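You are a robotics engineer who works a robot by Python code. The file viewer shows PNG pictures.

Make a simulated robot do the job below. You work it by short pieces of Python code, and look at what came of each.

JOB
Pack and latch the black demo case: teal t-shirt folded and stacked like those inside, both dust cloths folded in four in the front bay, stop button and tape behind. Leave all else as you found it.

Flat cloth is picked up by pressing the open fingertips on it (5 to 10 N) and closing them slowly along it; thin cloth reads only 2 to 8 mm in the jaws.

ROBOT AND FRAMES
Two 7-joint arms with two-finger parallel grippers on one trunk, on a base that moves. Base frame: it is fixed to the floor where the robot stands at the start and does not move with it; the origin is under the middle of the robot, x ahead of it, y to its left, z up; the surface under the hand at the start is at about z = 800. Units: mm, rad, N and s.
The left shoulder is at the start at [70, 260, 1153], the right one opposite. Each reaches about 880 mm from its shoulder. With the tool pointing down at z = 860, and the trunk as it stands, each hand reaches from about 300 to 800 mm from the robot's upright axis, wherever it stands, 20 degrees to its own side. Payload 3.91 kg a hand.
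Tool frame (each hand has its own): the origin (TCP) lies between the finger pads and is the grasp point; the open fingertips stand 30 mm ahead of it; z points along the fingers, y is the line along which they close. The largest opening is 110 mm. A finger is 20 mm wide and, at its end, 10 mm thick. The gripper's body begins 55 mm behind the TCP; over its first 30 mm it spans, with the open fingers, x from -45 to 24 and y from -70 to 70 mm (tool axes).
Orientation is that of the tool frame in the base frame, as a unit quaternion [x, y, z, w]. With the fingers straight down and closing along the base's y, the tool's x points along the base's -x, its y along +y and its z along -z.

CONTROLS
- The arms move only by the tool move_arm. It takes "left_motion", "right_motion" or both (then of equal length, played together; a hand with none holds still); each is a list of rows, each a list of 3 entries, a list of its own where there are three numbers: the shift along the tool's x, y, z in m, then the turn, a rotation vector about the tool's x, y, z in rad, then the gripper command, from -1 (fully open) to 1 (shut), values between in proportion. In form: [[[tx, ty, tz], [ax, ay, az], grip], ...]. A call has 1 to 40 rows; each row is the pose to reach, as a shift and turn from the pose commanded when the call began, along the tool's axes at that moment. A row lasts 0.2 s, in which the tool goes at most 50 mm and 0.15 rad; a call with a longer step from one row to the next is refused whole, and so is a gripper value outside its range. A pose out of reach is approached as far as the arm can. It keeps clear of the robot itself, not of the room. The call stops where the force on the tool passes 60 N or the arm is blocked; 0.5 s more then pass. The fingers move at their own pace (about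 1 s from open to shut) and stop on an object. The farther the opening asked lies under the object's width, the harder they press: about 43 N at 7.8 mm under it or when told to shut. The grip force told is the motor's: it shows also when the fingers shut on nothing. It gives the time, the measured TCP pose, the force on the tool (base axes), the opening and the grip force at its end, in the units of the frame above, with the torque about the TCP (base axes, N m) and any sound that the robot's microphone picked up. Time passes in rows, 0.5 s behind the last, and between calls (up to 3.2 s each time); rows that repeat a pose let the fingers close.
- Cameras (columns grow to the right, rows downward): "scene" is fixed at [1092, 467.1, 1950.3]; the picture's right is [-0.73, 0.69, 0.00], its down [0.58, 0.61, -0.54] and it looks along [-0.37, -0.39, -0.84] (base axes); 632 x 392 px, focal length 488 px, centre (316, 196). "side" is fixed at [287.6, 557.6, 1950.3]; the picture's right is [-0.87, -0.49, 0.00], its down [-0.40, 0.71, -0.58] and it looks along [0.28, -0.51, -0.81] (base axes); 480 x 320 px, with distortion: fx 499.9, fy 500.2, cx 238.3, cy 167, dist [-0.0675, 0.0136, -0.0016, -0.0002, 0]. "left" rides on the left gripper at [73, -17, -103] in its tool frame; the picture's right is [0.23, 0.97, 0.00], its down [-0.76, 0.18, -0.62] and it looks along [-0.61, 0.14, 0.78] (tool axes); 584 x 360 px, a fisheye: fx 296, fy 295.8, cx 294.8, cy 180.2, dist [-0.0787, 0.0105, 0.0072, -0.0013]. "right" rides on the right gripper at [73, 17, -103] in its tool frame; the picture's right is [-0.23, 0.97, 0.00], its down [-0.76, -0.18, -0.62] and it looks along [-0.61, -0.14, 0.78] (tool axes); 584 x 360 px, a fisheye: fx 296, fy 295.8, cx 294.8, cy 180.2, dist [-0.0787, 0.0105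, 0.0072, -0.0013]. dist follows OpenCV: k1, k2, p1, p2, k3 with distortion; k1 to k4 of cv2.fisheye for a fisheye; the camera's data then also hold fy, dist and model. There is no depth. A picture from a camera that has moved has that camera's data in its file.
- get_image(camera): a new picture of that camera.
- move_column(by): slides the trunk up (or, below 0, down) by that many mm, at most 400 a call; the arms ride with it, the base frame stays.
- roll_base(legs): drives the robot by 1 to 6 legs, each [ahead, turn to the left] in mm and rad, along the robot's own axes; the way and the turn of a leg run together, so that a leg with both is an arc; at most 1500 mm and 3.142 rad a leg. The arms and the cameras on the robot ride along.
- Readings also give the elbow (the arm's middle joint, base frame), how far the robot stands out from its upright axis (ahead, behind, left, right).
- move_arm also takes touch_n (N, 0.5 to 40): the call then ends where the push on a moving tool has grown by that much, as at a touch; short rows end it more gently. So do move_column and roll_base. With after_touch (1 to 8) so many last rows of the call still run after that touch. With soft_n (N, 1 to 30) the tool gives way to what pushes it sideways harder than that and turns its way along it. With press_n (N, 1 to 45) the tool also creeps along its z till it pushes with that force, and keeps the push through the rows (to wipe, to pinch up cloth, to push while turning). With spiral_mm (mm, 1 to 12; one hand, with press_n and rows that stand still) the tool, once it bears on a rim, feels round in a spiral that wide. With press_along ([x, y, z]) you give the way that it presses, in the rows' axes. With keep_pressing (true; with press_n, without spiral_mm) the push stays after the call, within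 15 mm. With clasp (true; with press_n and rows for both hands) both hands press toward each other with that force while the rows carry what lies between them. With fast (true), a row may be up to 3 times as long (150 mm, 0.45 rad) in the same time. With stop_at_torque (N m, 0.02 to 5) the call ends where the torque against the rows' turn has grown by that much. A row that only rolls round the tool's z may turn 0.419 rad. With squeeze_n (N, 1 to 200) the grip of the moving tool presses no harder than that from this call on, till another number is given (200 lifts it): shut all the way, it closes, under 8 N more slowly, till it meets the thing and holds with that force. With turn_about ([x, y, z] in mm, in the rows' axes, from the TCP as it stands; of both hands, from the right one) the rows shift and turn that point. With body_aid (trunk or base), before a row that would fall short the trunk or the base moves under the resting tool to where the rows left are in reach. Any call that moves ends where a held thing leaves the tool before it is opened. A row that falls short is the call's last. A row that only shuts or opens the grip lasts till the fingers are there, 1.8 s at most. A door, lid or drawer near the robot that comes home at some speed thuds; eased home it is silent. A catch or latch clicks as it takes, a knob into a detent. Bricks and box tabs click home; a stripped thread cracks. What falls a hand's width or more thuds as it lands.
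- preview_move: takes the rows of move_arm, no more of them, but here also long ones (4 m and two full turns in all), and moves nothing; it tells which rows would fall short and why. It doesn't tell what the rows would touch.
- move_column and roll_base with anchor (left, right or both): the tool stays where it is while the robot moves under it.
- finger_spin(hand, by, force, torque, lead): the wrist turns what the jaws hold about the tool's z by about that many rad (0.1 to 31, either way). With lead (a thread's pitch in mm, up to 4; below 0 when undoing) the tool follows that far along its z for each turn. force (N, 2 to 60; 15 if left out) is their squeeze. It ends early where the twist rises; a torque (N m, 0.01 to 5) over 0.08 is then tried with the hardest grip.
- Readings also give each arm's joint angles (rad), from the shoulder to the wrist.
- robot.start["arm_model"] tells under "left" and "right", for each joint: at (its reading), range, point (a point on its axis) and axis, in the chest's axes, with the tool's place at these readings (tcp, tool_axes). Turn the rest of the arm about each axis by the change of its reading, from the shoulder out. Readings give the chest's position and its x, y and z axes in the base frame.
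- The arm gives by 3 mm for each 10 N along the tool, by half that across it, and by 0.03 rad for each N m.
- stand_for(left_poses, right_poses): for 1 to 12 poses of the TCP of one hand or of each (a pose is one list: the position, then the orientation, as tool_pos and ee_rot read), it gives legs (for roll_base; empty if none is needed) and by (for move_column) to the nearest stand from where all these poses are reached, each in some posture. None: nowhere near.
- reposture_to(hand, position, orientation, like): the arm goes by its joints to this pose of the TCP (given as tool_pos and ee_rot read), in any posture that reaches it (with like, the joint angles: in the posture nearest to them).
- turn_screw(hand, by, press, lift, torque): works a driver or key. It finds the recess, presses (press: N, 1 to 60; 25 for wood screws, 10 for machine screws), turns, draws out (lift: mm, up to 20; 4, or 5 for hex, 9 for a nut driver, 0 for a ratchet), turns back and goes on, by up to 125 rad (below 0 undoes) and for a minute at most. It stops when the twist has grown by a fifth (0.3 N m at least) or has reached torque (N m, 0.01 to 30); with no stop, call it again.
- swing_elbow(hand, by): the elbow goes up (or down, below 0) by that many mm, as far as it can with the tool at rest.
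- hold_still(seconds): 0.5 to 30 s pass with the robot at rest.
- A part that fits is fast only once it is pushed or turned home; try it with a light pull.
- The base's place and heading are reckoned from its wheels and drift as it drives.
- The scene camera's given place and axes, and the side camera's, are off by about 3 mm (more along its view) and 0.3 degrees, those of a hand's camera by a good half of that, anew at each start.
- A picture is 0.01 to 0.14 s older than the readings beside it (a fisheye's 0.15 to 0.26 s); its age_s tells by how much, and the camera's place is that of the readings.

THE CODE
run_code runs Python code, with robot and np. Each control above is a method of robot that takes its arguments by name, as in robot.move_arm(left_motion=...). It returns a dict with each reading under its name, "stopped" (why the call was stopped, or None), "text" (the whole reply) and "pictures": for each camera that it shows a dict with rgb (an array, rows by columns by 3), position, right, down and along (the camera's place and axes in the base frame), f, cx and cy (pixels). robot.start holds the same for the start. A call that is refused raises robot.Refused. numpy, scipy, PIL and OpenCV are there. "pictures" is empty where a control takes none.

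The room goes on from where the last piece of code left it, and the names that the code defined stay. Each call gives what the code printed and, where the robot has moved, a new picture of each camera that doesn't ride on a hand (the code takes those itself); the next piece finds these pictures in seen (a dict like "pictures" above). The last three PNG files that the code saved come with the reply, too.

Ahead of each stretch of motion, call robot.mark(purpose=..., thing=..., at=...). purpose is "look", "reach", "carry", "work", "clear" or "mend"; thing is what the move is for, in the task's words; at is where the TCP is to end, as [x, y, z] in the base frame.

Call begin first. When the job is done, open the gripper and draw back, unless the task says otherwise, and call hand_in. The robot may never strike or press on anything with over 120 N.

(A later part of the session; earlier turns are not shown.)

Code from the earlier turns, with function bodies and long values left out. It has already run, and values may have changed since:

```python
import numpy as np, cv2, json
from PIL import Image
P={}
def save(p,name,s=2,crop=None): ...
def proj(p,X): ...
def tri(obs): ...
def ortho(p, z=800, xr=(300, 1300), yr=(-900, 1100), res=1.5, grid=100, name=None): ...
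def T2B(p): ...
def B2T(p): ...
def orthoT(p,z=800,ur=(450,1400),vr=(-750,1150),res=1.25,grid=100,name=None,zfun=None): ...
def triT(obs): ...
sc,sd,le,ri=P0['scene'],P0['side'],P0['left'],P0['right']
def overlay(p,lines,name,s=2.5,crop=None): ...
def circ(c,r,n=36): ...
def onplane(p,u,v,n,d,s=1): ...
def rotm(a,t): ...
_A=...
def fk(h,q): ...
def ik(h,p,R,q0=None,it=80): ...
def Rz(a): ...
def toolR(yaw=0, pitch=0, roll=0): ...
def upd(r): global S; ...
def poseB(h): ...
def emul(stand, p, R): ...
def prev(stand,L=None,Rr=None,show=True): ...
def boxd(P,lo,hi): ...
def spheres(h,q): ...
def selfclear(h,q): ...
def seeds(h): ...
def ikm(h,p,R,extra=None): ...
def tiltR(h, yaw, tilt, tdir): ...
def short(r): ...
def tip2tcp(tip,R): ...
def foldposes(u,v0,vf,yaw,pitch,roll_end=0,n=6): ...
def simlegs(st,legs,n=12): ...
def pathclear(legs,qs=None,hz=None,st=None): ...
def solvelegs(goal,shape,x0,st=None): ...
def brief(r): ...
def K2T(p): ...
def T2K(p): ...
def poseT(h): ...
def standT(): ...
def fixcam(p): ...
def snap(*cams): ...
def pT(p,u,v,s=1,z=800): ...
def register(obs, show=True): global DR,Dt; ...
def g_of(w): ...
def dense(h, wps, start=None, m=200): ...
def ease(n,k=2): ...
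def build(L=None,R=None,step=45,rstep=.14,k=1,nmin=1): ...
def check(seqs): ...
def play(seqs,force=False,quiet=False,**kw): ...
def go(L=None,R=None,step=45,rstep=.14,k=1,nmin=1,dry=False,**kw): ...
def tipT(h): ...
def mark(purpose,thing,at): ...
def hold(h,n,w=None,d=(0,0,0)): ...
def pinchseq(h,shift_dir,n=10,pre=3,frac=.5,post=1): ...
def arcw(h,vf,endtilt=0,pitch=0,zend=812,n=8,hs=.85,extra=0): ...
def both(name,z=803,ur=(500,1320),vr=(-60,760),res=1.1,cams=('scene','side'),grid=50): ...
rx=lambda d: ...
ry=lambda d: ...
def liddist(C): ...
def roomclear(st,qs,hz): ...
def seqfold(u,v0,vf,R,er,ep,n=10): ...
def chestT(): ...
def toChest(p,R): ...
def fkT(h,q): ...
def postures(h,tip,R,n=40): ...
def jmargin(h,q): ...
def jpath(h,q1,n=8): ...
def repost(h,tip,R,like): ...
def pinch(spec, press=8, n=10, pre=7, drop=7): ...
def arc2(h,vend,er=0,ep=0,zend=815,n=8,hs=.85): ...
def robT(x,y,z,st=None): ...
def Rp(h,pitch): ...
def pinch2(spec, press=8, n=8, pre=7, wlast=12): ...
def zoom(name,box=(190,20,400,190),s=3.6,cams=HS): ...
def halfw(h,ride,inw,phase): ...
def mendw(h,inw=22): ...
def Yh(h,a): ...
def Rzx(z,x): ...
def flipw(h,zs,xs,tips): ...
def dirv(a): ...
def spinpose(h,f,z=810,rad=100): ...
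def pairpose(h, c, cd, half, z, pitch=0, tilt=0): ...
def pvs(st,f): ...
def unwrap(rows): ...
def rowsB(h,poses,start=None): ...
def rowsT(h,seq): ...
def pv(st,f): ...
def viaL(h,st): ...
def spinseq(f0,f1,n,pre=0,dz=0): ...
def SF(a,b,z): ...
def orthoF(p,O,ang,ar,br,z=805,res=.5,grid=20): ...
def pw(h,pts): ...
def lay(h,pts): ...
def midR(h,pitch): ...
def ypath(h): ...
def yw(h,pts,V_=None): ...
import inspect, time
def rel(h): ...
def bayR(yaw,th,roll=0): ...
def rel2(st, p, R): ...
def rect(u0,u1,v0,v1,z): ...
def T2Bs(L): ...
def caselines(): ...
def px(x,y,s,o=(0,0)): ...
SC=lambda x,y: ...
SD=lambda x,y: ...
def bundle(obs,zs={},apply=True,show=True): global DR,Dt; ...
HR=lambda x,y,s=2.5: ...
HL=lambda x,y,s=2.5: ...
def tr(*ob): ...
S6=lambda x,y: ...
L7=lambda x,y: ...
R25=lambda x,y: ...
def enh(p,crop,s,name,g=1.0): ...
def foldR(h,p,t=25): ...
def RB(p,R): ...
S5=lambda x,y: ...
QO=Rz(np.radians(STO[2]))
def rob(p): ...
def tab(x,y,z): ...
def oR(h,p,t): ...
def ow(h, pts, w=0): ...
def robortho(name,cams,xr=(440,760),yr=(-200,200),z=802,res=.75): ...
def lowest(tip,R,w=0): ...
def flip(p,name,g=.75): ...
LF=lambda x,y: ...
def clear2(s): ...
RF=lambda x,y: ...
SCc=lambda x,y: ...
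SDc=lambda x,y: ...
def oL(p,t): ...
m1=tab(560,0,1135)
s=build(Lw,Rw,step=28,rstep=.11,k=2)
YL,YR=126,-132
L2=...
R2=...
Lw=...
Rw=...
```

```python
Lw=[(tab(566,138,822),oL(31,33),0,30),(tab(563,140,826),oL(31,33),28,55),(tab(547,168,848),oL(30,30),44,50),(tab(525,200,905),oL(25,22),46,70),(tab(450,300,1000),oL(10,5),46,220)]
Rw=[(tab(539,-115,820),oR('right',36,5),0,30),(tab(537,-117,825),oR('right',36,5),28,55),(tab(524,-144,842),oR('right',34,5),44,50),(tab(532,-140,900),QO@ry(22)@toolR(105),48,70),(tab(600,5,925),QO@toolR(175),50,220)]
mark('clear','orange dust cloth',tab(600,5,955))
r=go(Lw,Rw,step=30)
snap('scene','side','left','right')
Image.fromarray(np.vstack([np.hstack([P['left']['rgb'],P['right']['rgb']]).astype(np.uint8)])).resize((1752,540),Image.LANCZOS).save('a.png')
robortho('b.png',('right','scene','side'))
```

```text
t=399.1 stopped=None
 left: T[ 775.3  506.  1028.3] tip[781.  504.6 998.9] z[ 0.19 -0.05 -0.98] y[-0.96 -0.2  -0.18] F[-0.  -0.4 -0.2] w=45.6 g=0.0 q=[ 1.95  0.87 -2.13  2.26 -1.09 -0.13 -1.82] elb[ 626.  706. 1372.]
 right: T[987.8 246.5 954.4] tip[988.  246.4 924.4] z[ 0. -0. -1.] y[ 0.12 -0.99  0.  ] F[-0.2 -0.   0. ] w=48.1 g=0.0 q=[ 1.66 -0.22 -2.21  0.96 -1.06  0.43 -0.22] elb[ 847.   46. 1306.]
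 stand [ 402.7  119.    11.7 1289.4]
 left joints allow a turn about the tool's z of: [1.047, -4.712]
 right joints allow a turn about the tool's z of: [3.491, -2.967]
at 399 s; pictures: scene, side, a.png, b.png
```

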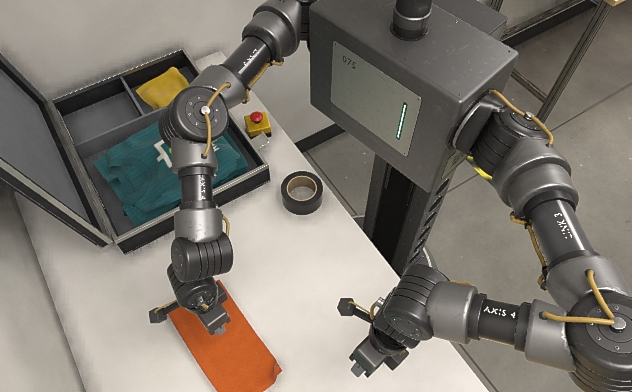

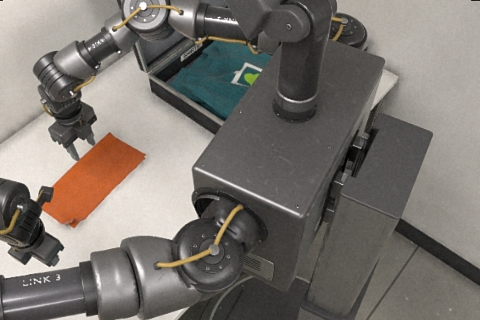

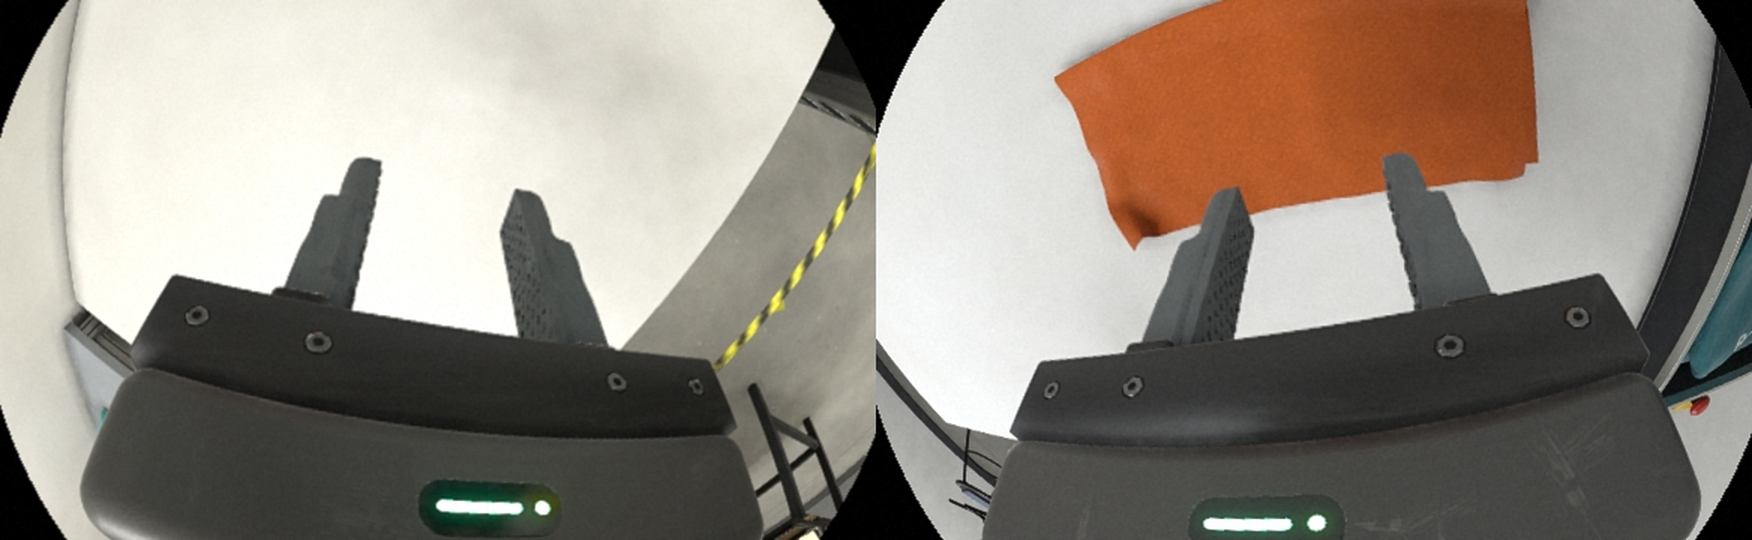

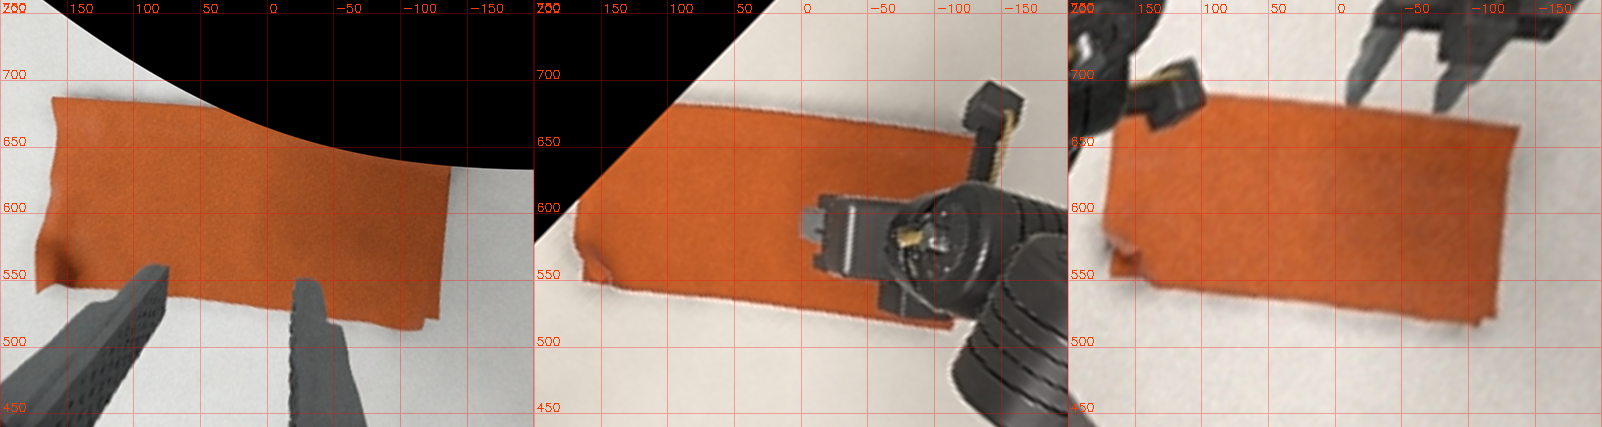

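```python
Rm=QO@toolR(174.7)
mark('reach','orange dust cloth',tab(602,16,833))
r=go(None,[(tab(602,15,850),Rm,52),(tab(602,16,809),Rm,52)],step=35,quiet=True)
r=pinch2({'right':(tab(602,16,803),Rm,52,(0,0,0),0)},press=8,n=8,pre=6)
snap('scene','side','right')
save(P['right'],'a.png',2.5)
enh(P['side'],(35,125,155,235),9,'b.png',.7)
```

```text
t=405.1 stopped=None
 left: T[ 774.1  506.2 1028.7] tip[779.9 504.7 999.3] z[ 0.19 -0.05 -0.98] y[-0.96 -0.2  -0.18] F[-0.3  0.  -0.3] w=45.6 g=0.0 q=[ 1.95  0.87 -2.13  2.26 -1.09 -0.13 -1.82] elb[ 625.  705. 1371.]
 right: T[989.4 257.3 831.7] tip[989.3 257.5 801.7] z[-0.    0.01 -1.  ] y[ 0.11 -0.99 -0.01] F[-0.1 -0.2  8.2] w=8.4 g=32.0 q=[ 1.32 -0.4  -2.43  0.42 -0.96  0.56 -0.38] elb[ 799.   98. 1182.]
 stand [ 401.1  119.4   11.7 1288.3]
 left_mean force: [-0.12, 0.01, -0.17]
 right_mean force: [-0.57, 0.02, 8.56]
 right joints allow a turn about the tool's z of: [3.316, -2.793]
at 405 s; pictures: scene, side, a.png, b.png
```

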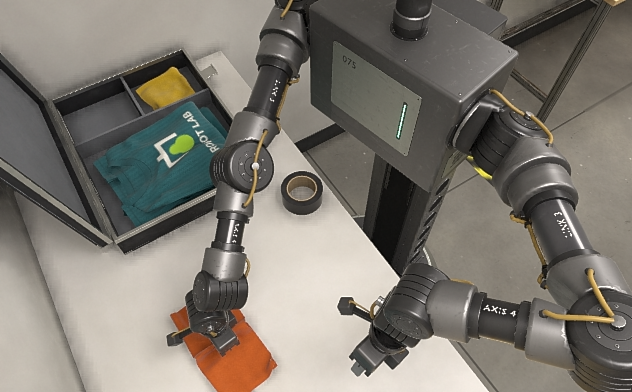

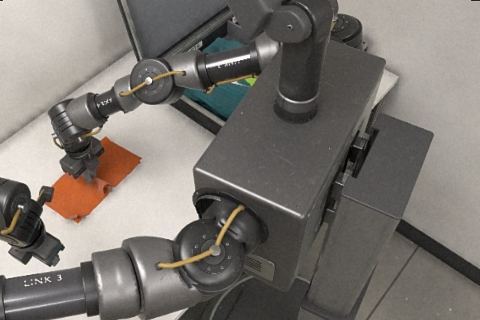

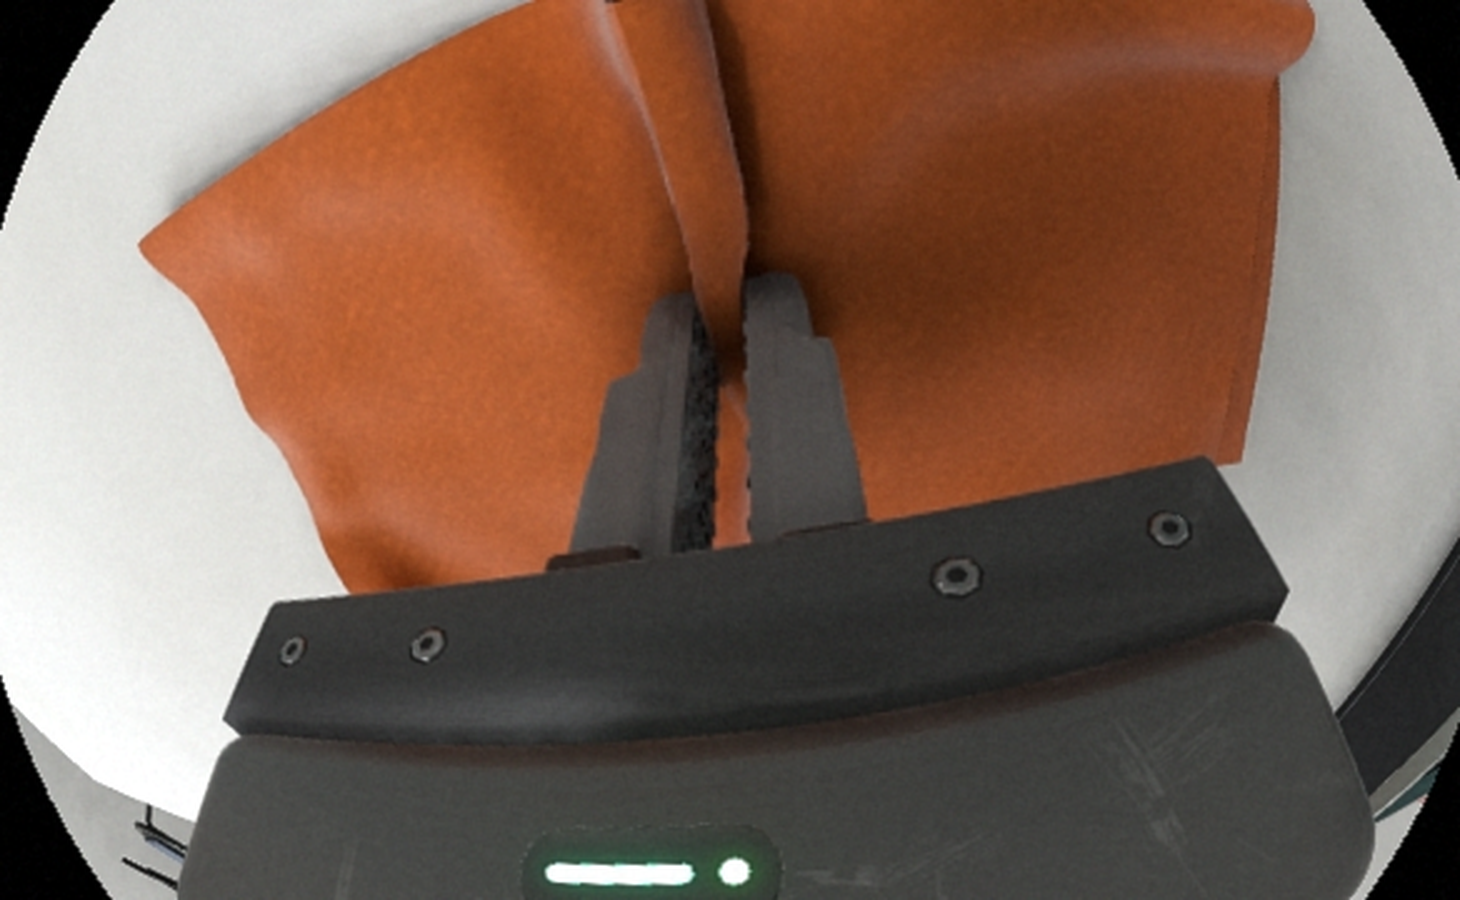

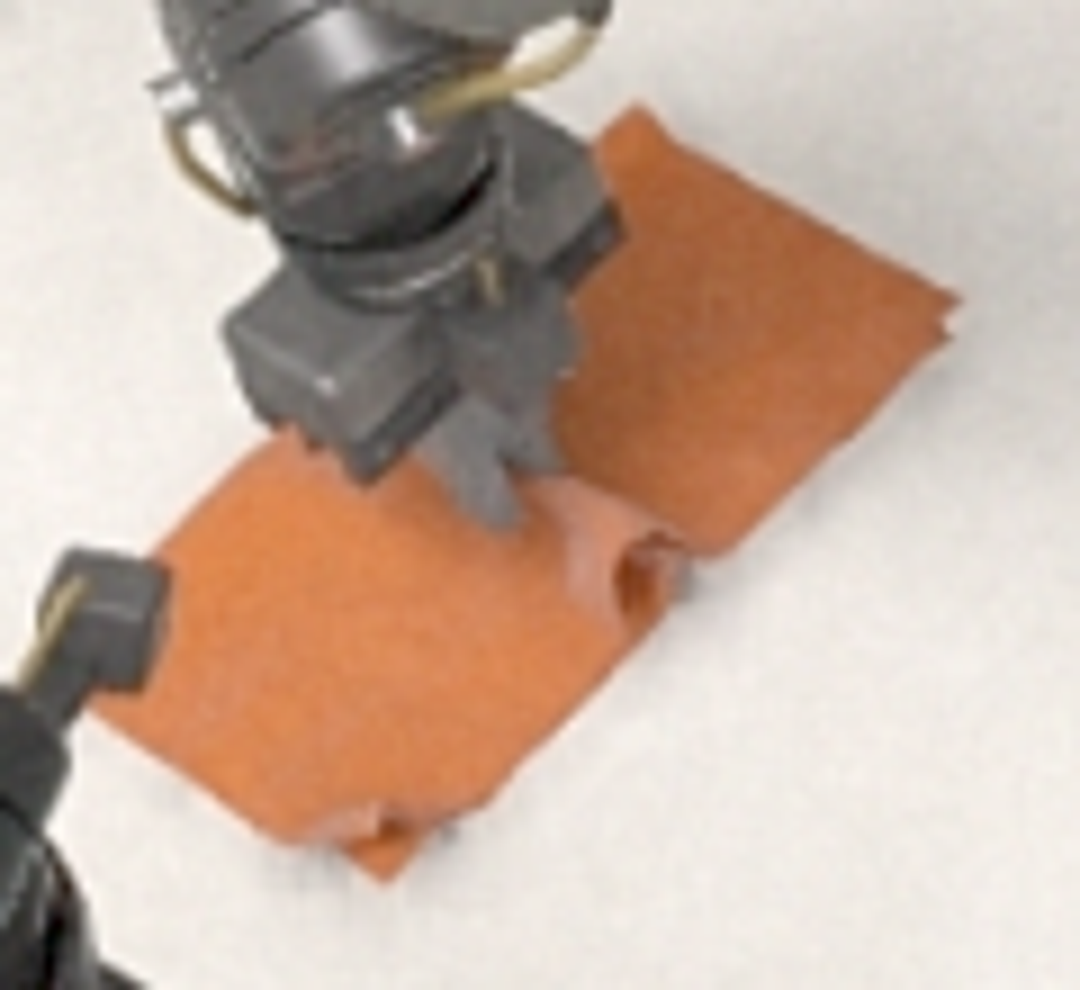

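```python
pr,Rr=poseT('right')
p1=pr+np.array([0,0,2.5]);p2=p1+3*Rr[:,1]
r=play({'right':[(pr,Rr,15),(p1,Rr,15),(p2,Rr,15),(p2,Rr,15),(p2,Rr,0),(p2,Rr,0)]})
snap('scene','side','right')
save(P['right'],'a.png',2.5)
enh(P['side'],(35,125,155,235),9,'b.png',.7)
```

```text
t=412.8 stopped=None
 left: T[ 774.9  506.3 1028.3] tip[780.7 504.8 998.9] z[ 0.19 -0.05 -0.98] y[-0.96 -0.2  -0.18] F[-0.2 -0.1 -0.2] w=45.6 g=0.1 q=[ 1.95  0.87 -2.13  2.26 -1.09 -0.13 -1.82] elb[ 625.  705. 1371.]
 right: T[989.2 254.7 831.9] tip[989.1 254.9 801.9] z[-0.01  0.01 -1.  ] y[ 0.11 -0.99 -0.01] F[-0.8  0.3  3.1] w=7.6 g=38.0 q=[ 1.33 -0.38 -2.4   0.45 -0.98  0.52 -0.39] elb[ 802.   94. 1185.]
 stand [ 402.1  119.4   11.7 1288.2]
 left_mean force: [-0.16, -0.06, -0.26]
 right_mean force: [-0.35, 0.71, 3.4]
 right joints allow a turn about the tool's z of: [3.491, -2.793]
at 413 s; pictures: scene, side, a.png, b.png
```

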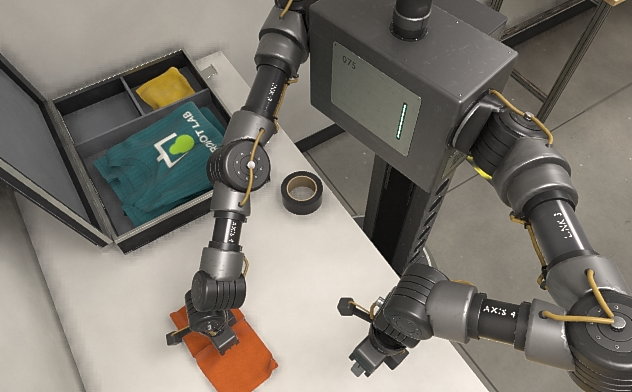

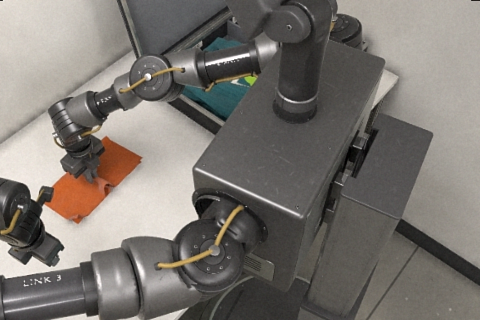

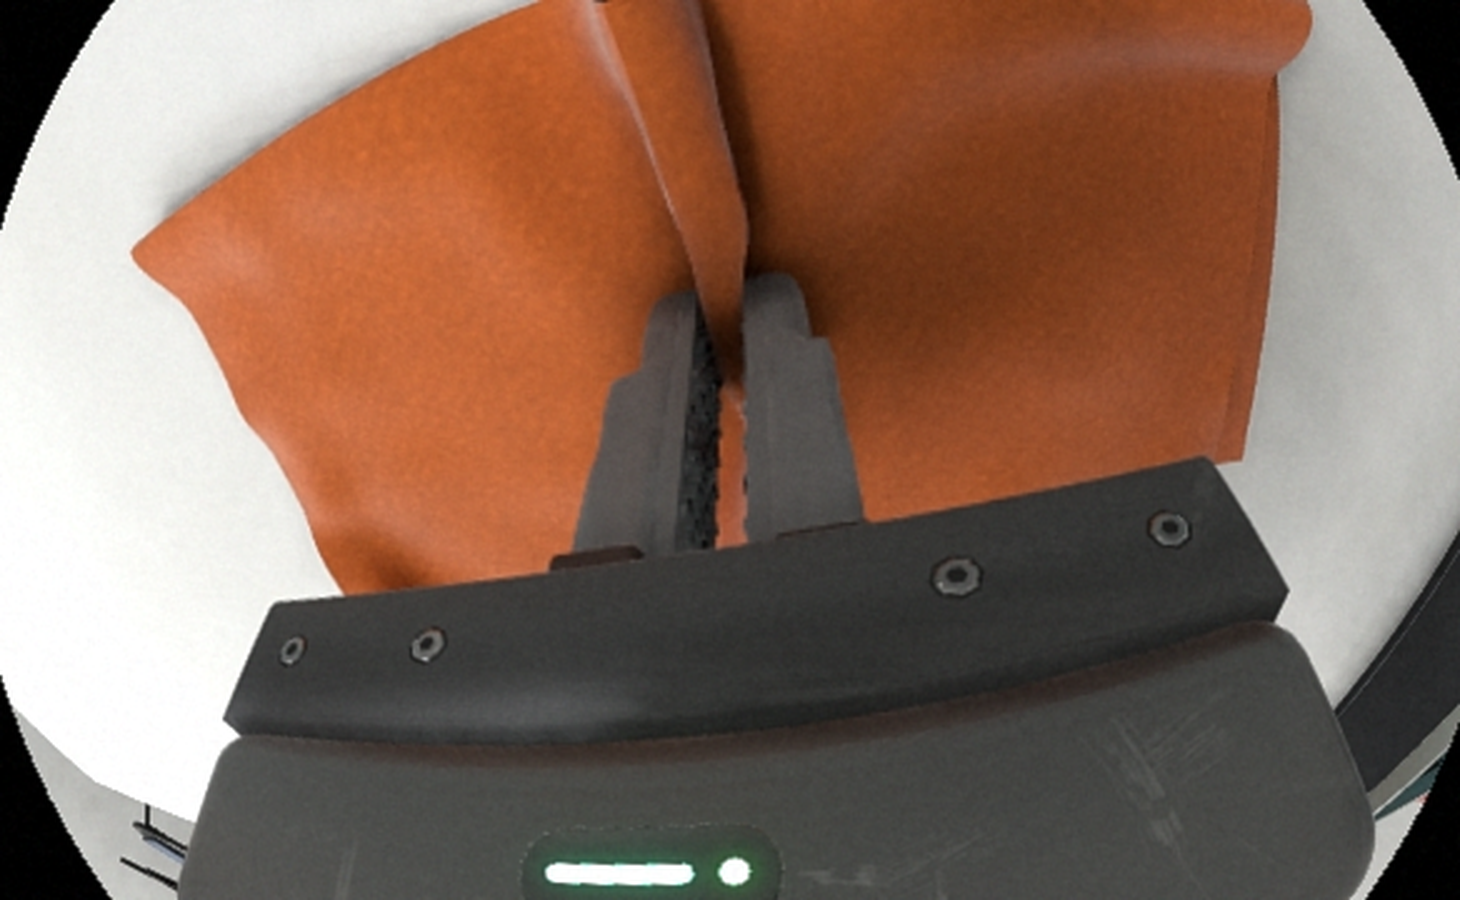

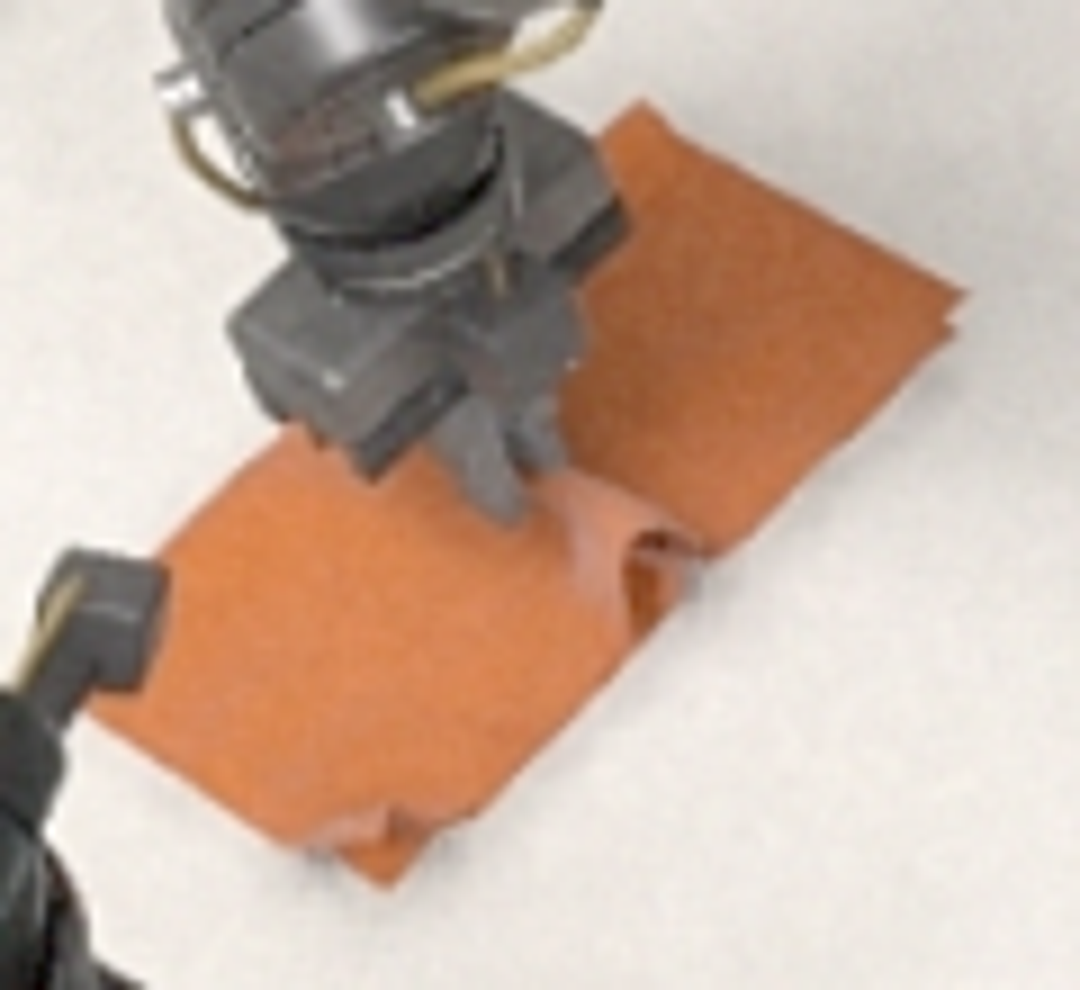

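```python
mark('work','orange dust cloth',tab(602,14,1000))
t0=tipT('right')
r=go(None,[(t0+np.array([0,0,47]),Rm,0)],step=14)
snap('scene','side','right')
save(P['right'],'a.png',2.5)
enh(P['side'],(35,115,155,225),9,'b.png',.7)
enh(P['scene'],(170,290,290,392),9,'c.png',.7)
```

```text
t=414.3 stopped=None
 left: T[ 775.3  506.3 1028.1] tip[781.1 504.8 998.7] z[ 0.19 -0.05 -0.98] y[-0.96 -0.21 -0.18] F[-0.1 -0.  -0.1] w=45.6 g=0.0 q=[ 1.95  0.87 -2.13  2.26 -1.09 -0.13 -1.82] elb[ 625.  705. 1371.]
 right: T[988.6 255.1 876.8] tip[988.6 255.  846.8] z[ 0.   -0.01 -1.  ] y[ 0.11 -0.99  0.01] F[-0.3  0.3 -0.2] w=7.6 g=38.7 q=[ 1.45 -0.31 -2.23  0.65 -1.08  0.4  -0.37] elb[ 826.   77. 1228.]
 stand [ 402.7  119.4   11.7 1288.2]
 right joints allow a turn about the tool's z of: [3.84, -2.967]
at 415 s; pictures: scene, side, a.png, b.png, c.png
```

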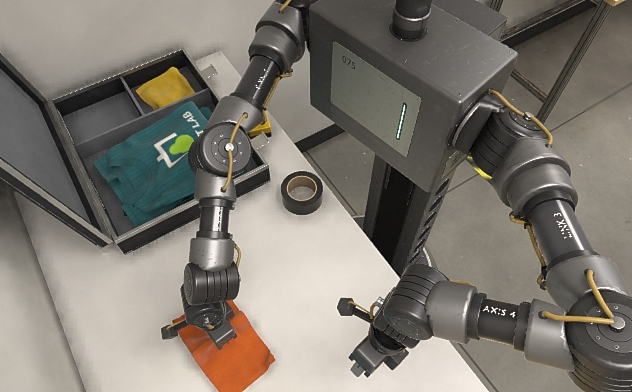

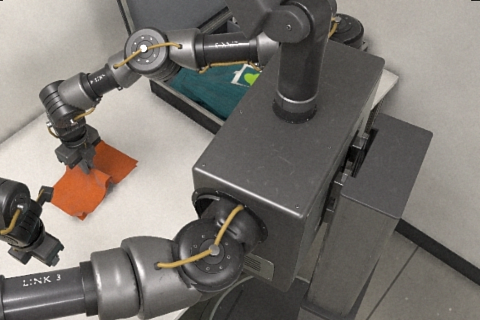

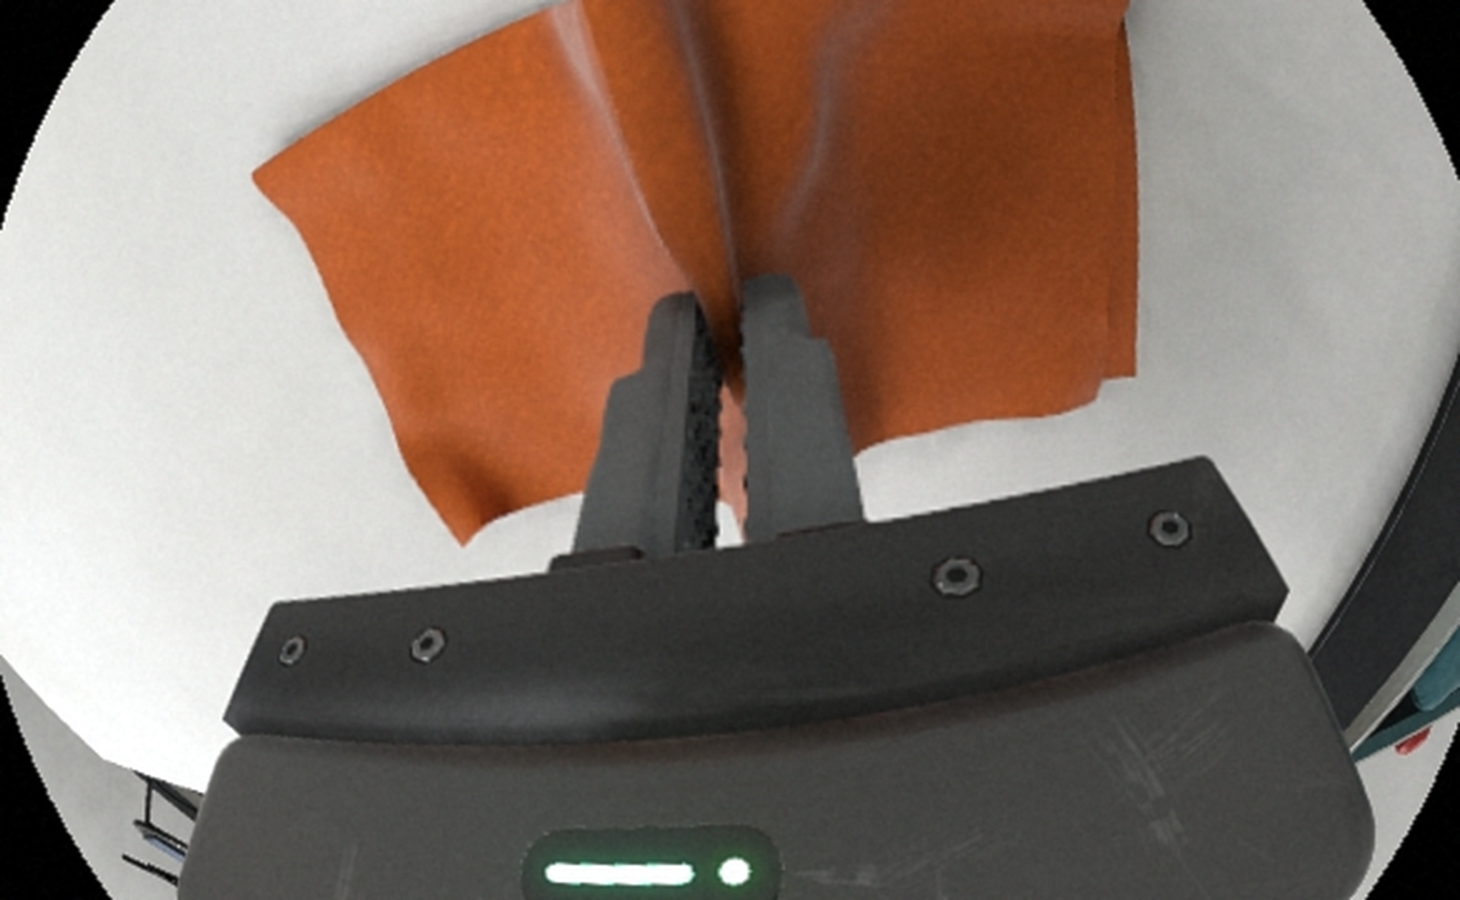

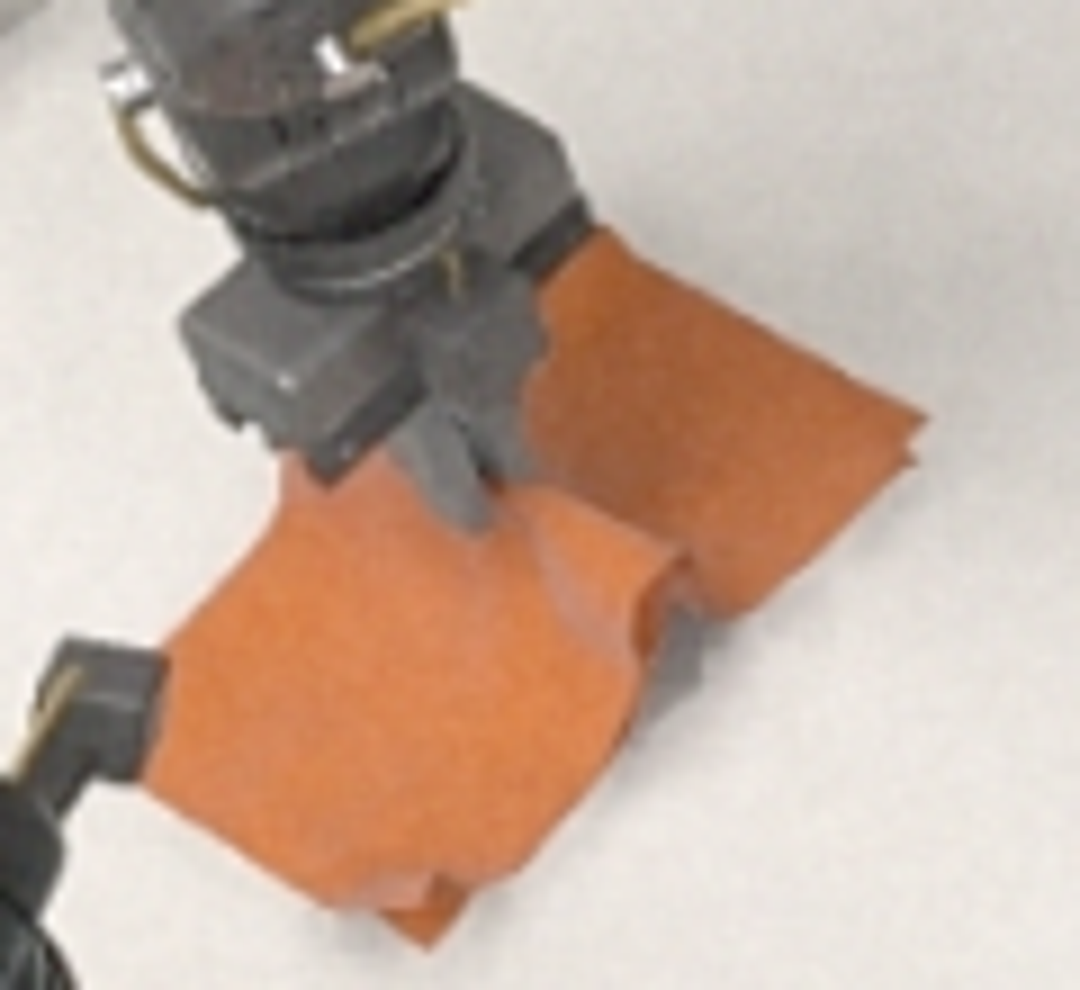

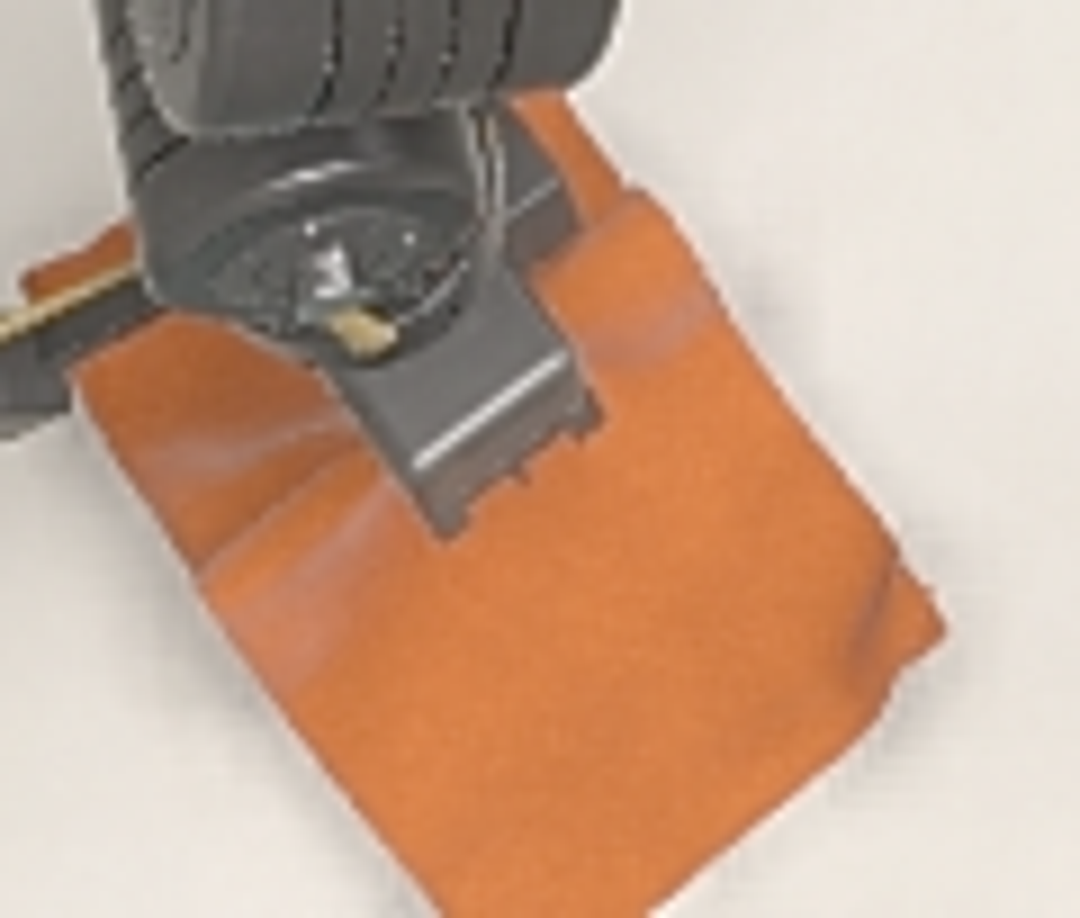

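```python
t0=tipT('right')
r=go(None,[(t0+np.array([0,0,52]),Rm,0)],step=14)
snap('scene','side','right')
save(P['right'],'a.png',2.5)
enh(P['side'],(35,115,155,225),9,'b.png',.7)
```

```text
t=416.3 stopped=None
 left: T[ 775.3  506.4 1028.1] tip[781.  504.9 998.7] z[ 0.19 -0.05 -0.98] y[-0.96 -0.2  -0.18] F[-0.4 -0.2  0.3] w=45.6 g=0.1 q=[ 1.95  0.87 -2.13  2.26 -1.09 -0.13 -1.82] elb[ 625.  705. 1371.]
 right: T[988.8 254.8 928.7] tip[988.8 254.9 898.7] z[-0.    0.01 -1.  ] y[ 0.11 -0.99 -0.01] F[-0.3  0.4 -0.3] w=7.6 g=38.0 q=[ 1.57 -0.25 -2.13  0.81 -1.14  0.37 -0.33] elb[ 842.   57. 1270.]
 stand [ 402.6  119.5   11.7 1288.2]
 right joints allow a turn about the tool's z of: [3.665, -2.967]
at 416 s; pictures: scene, side, a.png, b.png
```

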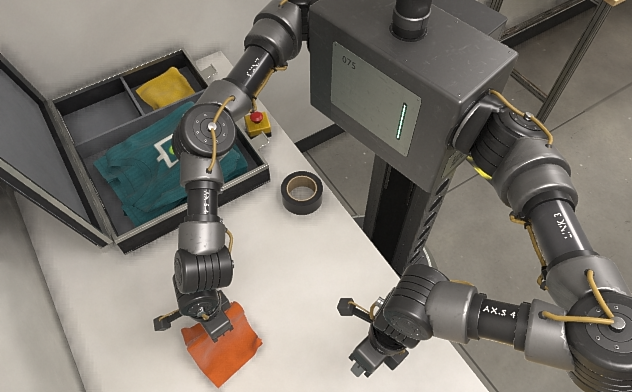

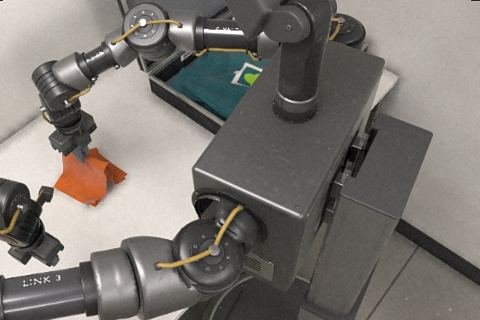

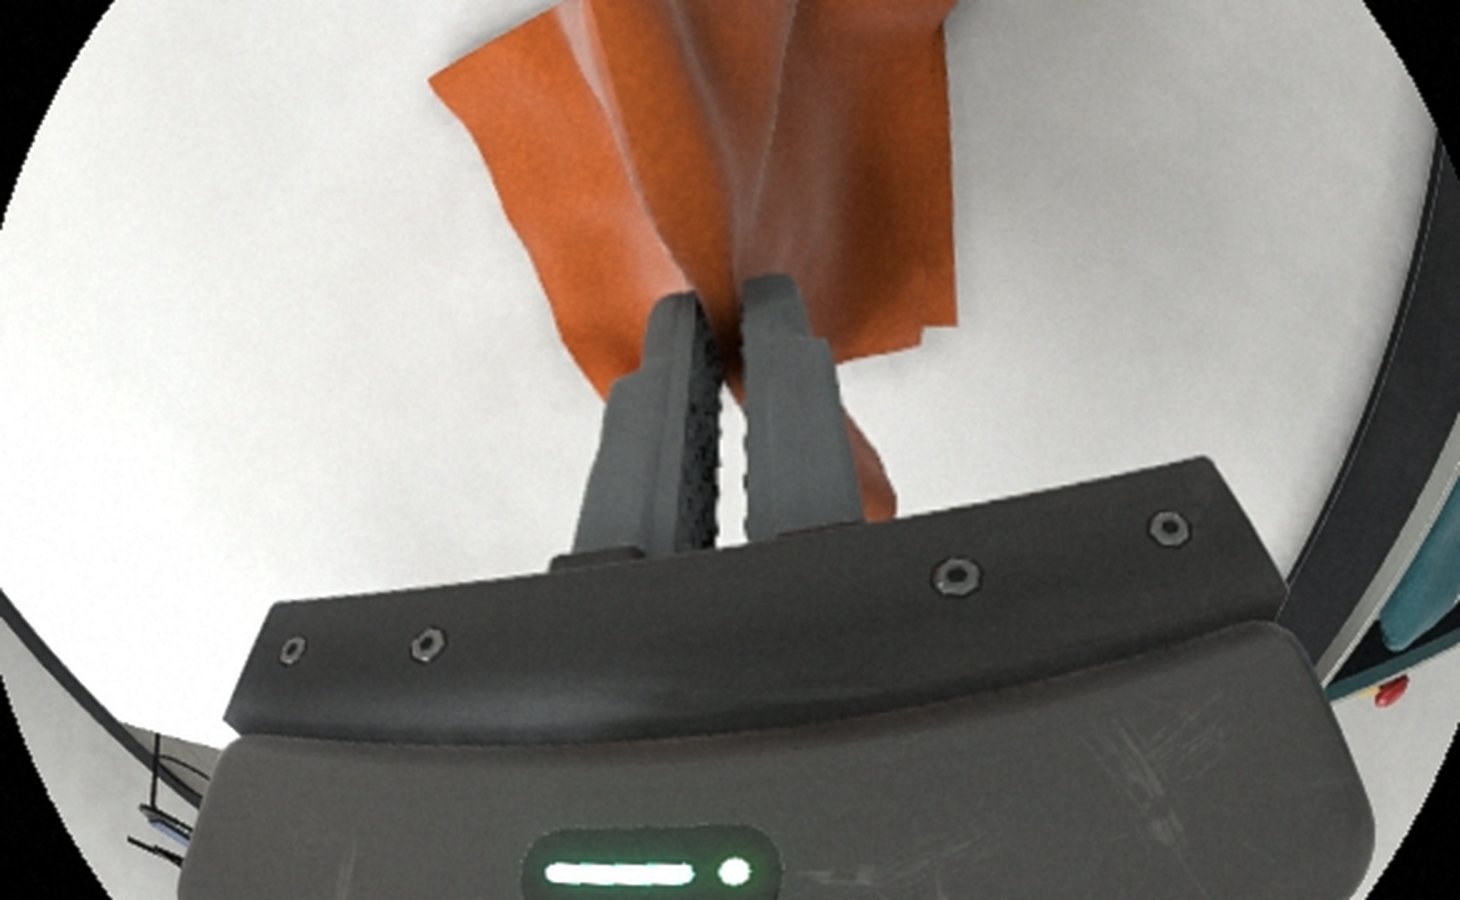

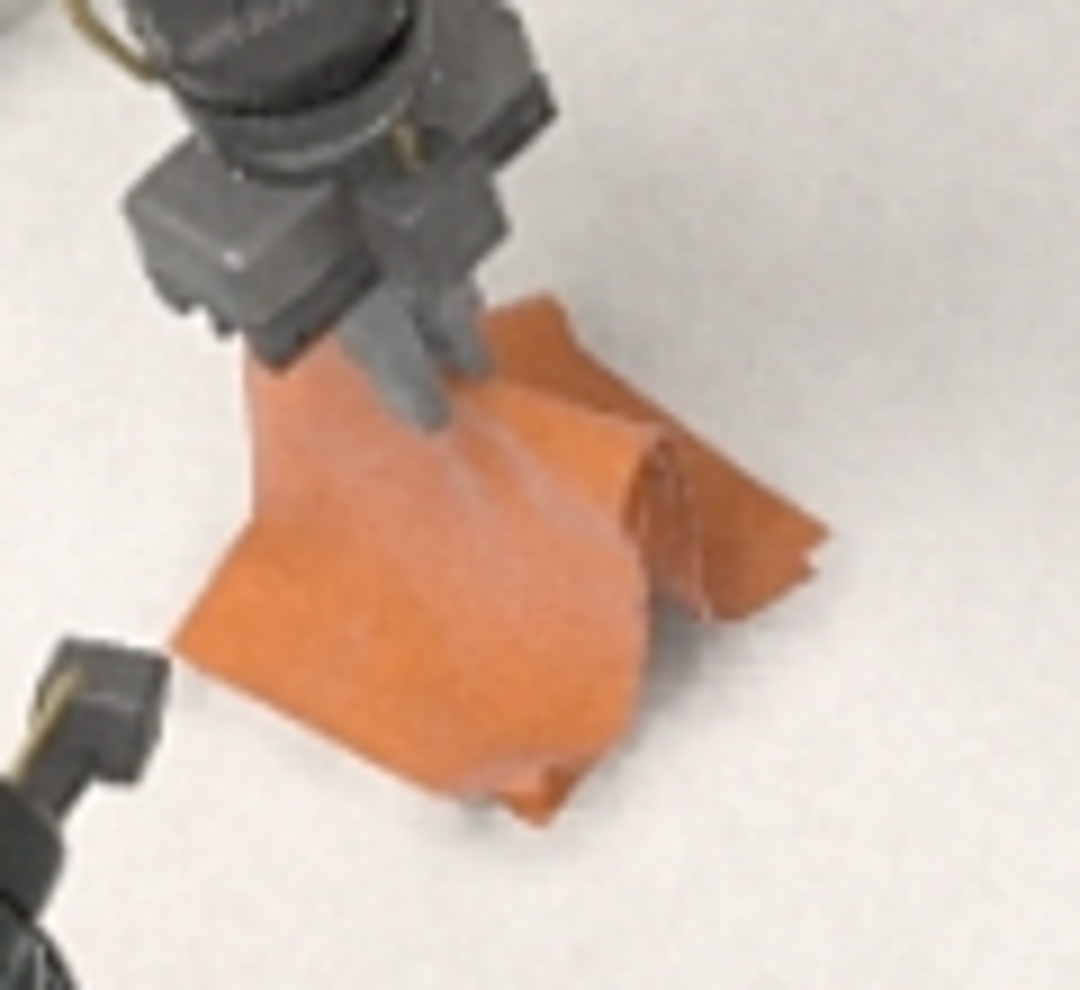

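```python
print(_A['right']['rg'].round(2))
both('a.png',z=845,ur=(520,700),vr=(-330,100),res=.5,cams=('scene',),grid=20)
Image.fromarray(np.vstack([orthoT(p,z=845,ur=(520,700),vr=(-330,100),res=.4,grid=20) for p in (sc,sd)])).save('a.png')
def reach(st,h,tip,R,extra=None):
    Qs=Rz(np.radians(st[2]));p=Qs.T@(tip2tcp(tip,R)-np.array([st[0],st[1],st[3]]));b=ikm(h,p,Qs.T@R,extra)
    if b is None or b[1]<5:return None
    c=roomclear(st,{h:b[0]},st[3]);return b[0],min(c['wallR'],c.get('lid',999)),b[1]
t=time.time()
tasks={'fb1':[((862,-540,966),bayR(270,8))],'fb2':[((735,-540,845),bayR(270,17))],'stop':[((604,-260,822),toolR(y)) for y in (120,210,30)],
 'tape':[((619+45*np.cos(np.radians(a)),21+45*np.sin(np.radians(a)),825),toolR(a+90)) for a in (0,-45,-90)],
 'rb1':[((1010,-500,830),ry(t_)@toolR(180)) for t_ in (0,12)],'rb2':[((930,-575,830),ry(t_)@toolR(180)) for t_ in (0,12)]}
for st in [(402,119,-23,1290),(470,90,-25,1290),(490,60,-30,1290),(470,30,-35,1290),(480,100,-25,1200),(450,200,0,1290),(480,180,-5,1290),(440,40,-40,1250)]:
    out={}
    for k,L in tasks.items():
        rs=[reach(st,'right',p,R) for p,R in L];out[k]=[None if x is None else round(x[1]) for x in rs]
    print(st,out,round(time.time()-t))
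```

```text
[[-1.15  2.97]
 [-0.4   2.57]
 [-2.57  2.57]
 [ 0.03  2.51]
 [-1.47  1.47]
 [-2.01  2.01]
 [-3.    3.  ]]
(402, 119, -23, 1290) {'fb1': [55], 'fb2': [40], 'stop': [119, 113, 118], 'tape': [353, 354, None], 'rb1': [None, None], 'rb2': [None, None]} 0
(470, 90, -25, 1290) {'fb1': [None], 'fb2': [27], 'stop': [100, 93, 111], 'tape': [294, 294, None], 'rb1': [None, 30], 'rb2': [-5, -5]} 1
(490, 60, -30, 1290) {'fb1': [None], 'fb2': [16], 'stop': [108, 108, 116], 'tape': [None, None, None], 'rb1': [None, 30], 'rb2': [-5, -5]} 1
(470, 30, -35, 1290) {'fb1': [None], 'fb2': [None], 'stop': [99, 92, 100], 'tape': [None, None, None], 'rb1': [None, 32], 'rb2': [None, -5]} 2
(480, 100, -25, 1200) {'fb1': [None], 'fb2': [None], 'stop': [None, None, None], 'tape': [None, None, None], 'rb1': [-3, 30], 'rb2': [None, -5]} 3
(450, 200, 0, 1290) {'fb1': [55], 'fb2': [50], 'stop': [147, 148, 147], 'tape': [201, None, None], 'rb1': [None, 30], 'rb2': [None, -5]} 3
(480, 180, -5, 1290) {'fb1': [55], 'fb2': [55], 'stop': [124, 268, 124], 'tape': [199, None, None], 'rb1': [-3, 30], 'rb2': [-5, -5]} 3
(440, 40, -40, 1250) {'fb1': [None], 'fb2': [None], 'stop': [109, 156, 108], 'tape': [None, None, None], 'rb1': [None, None], 'rb2': [None, None]} 4
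at 416 s; pictures: a.png
```

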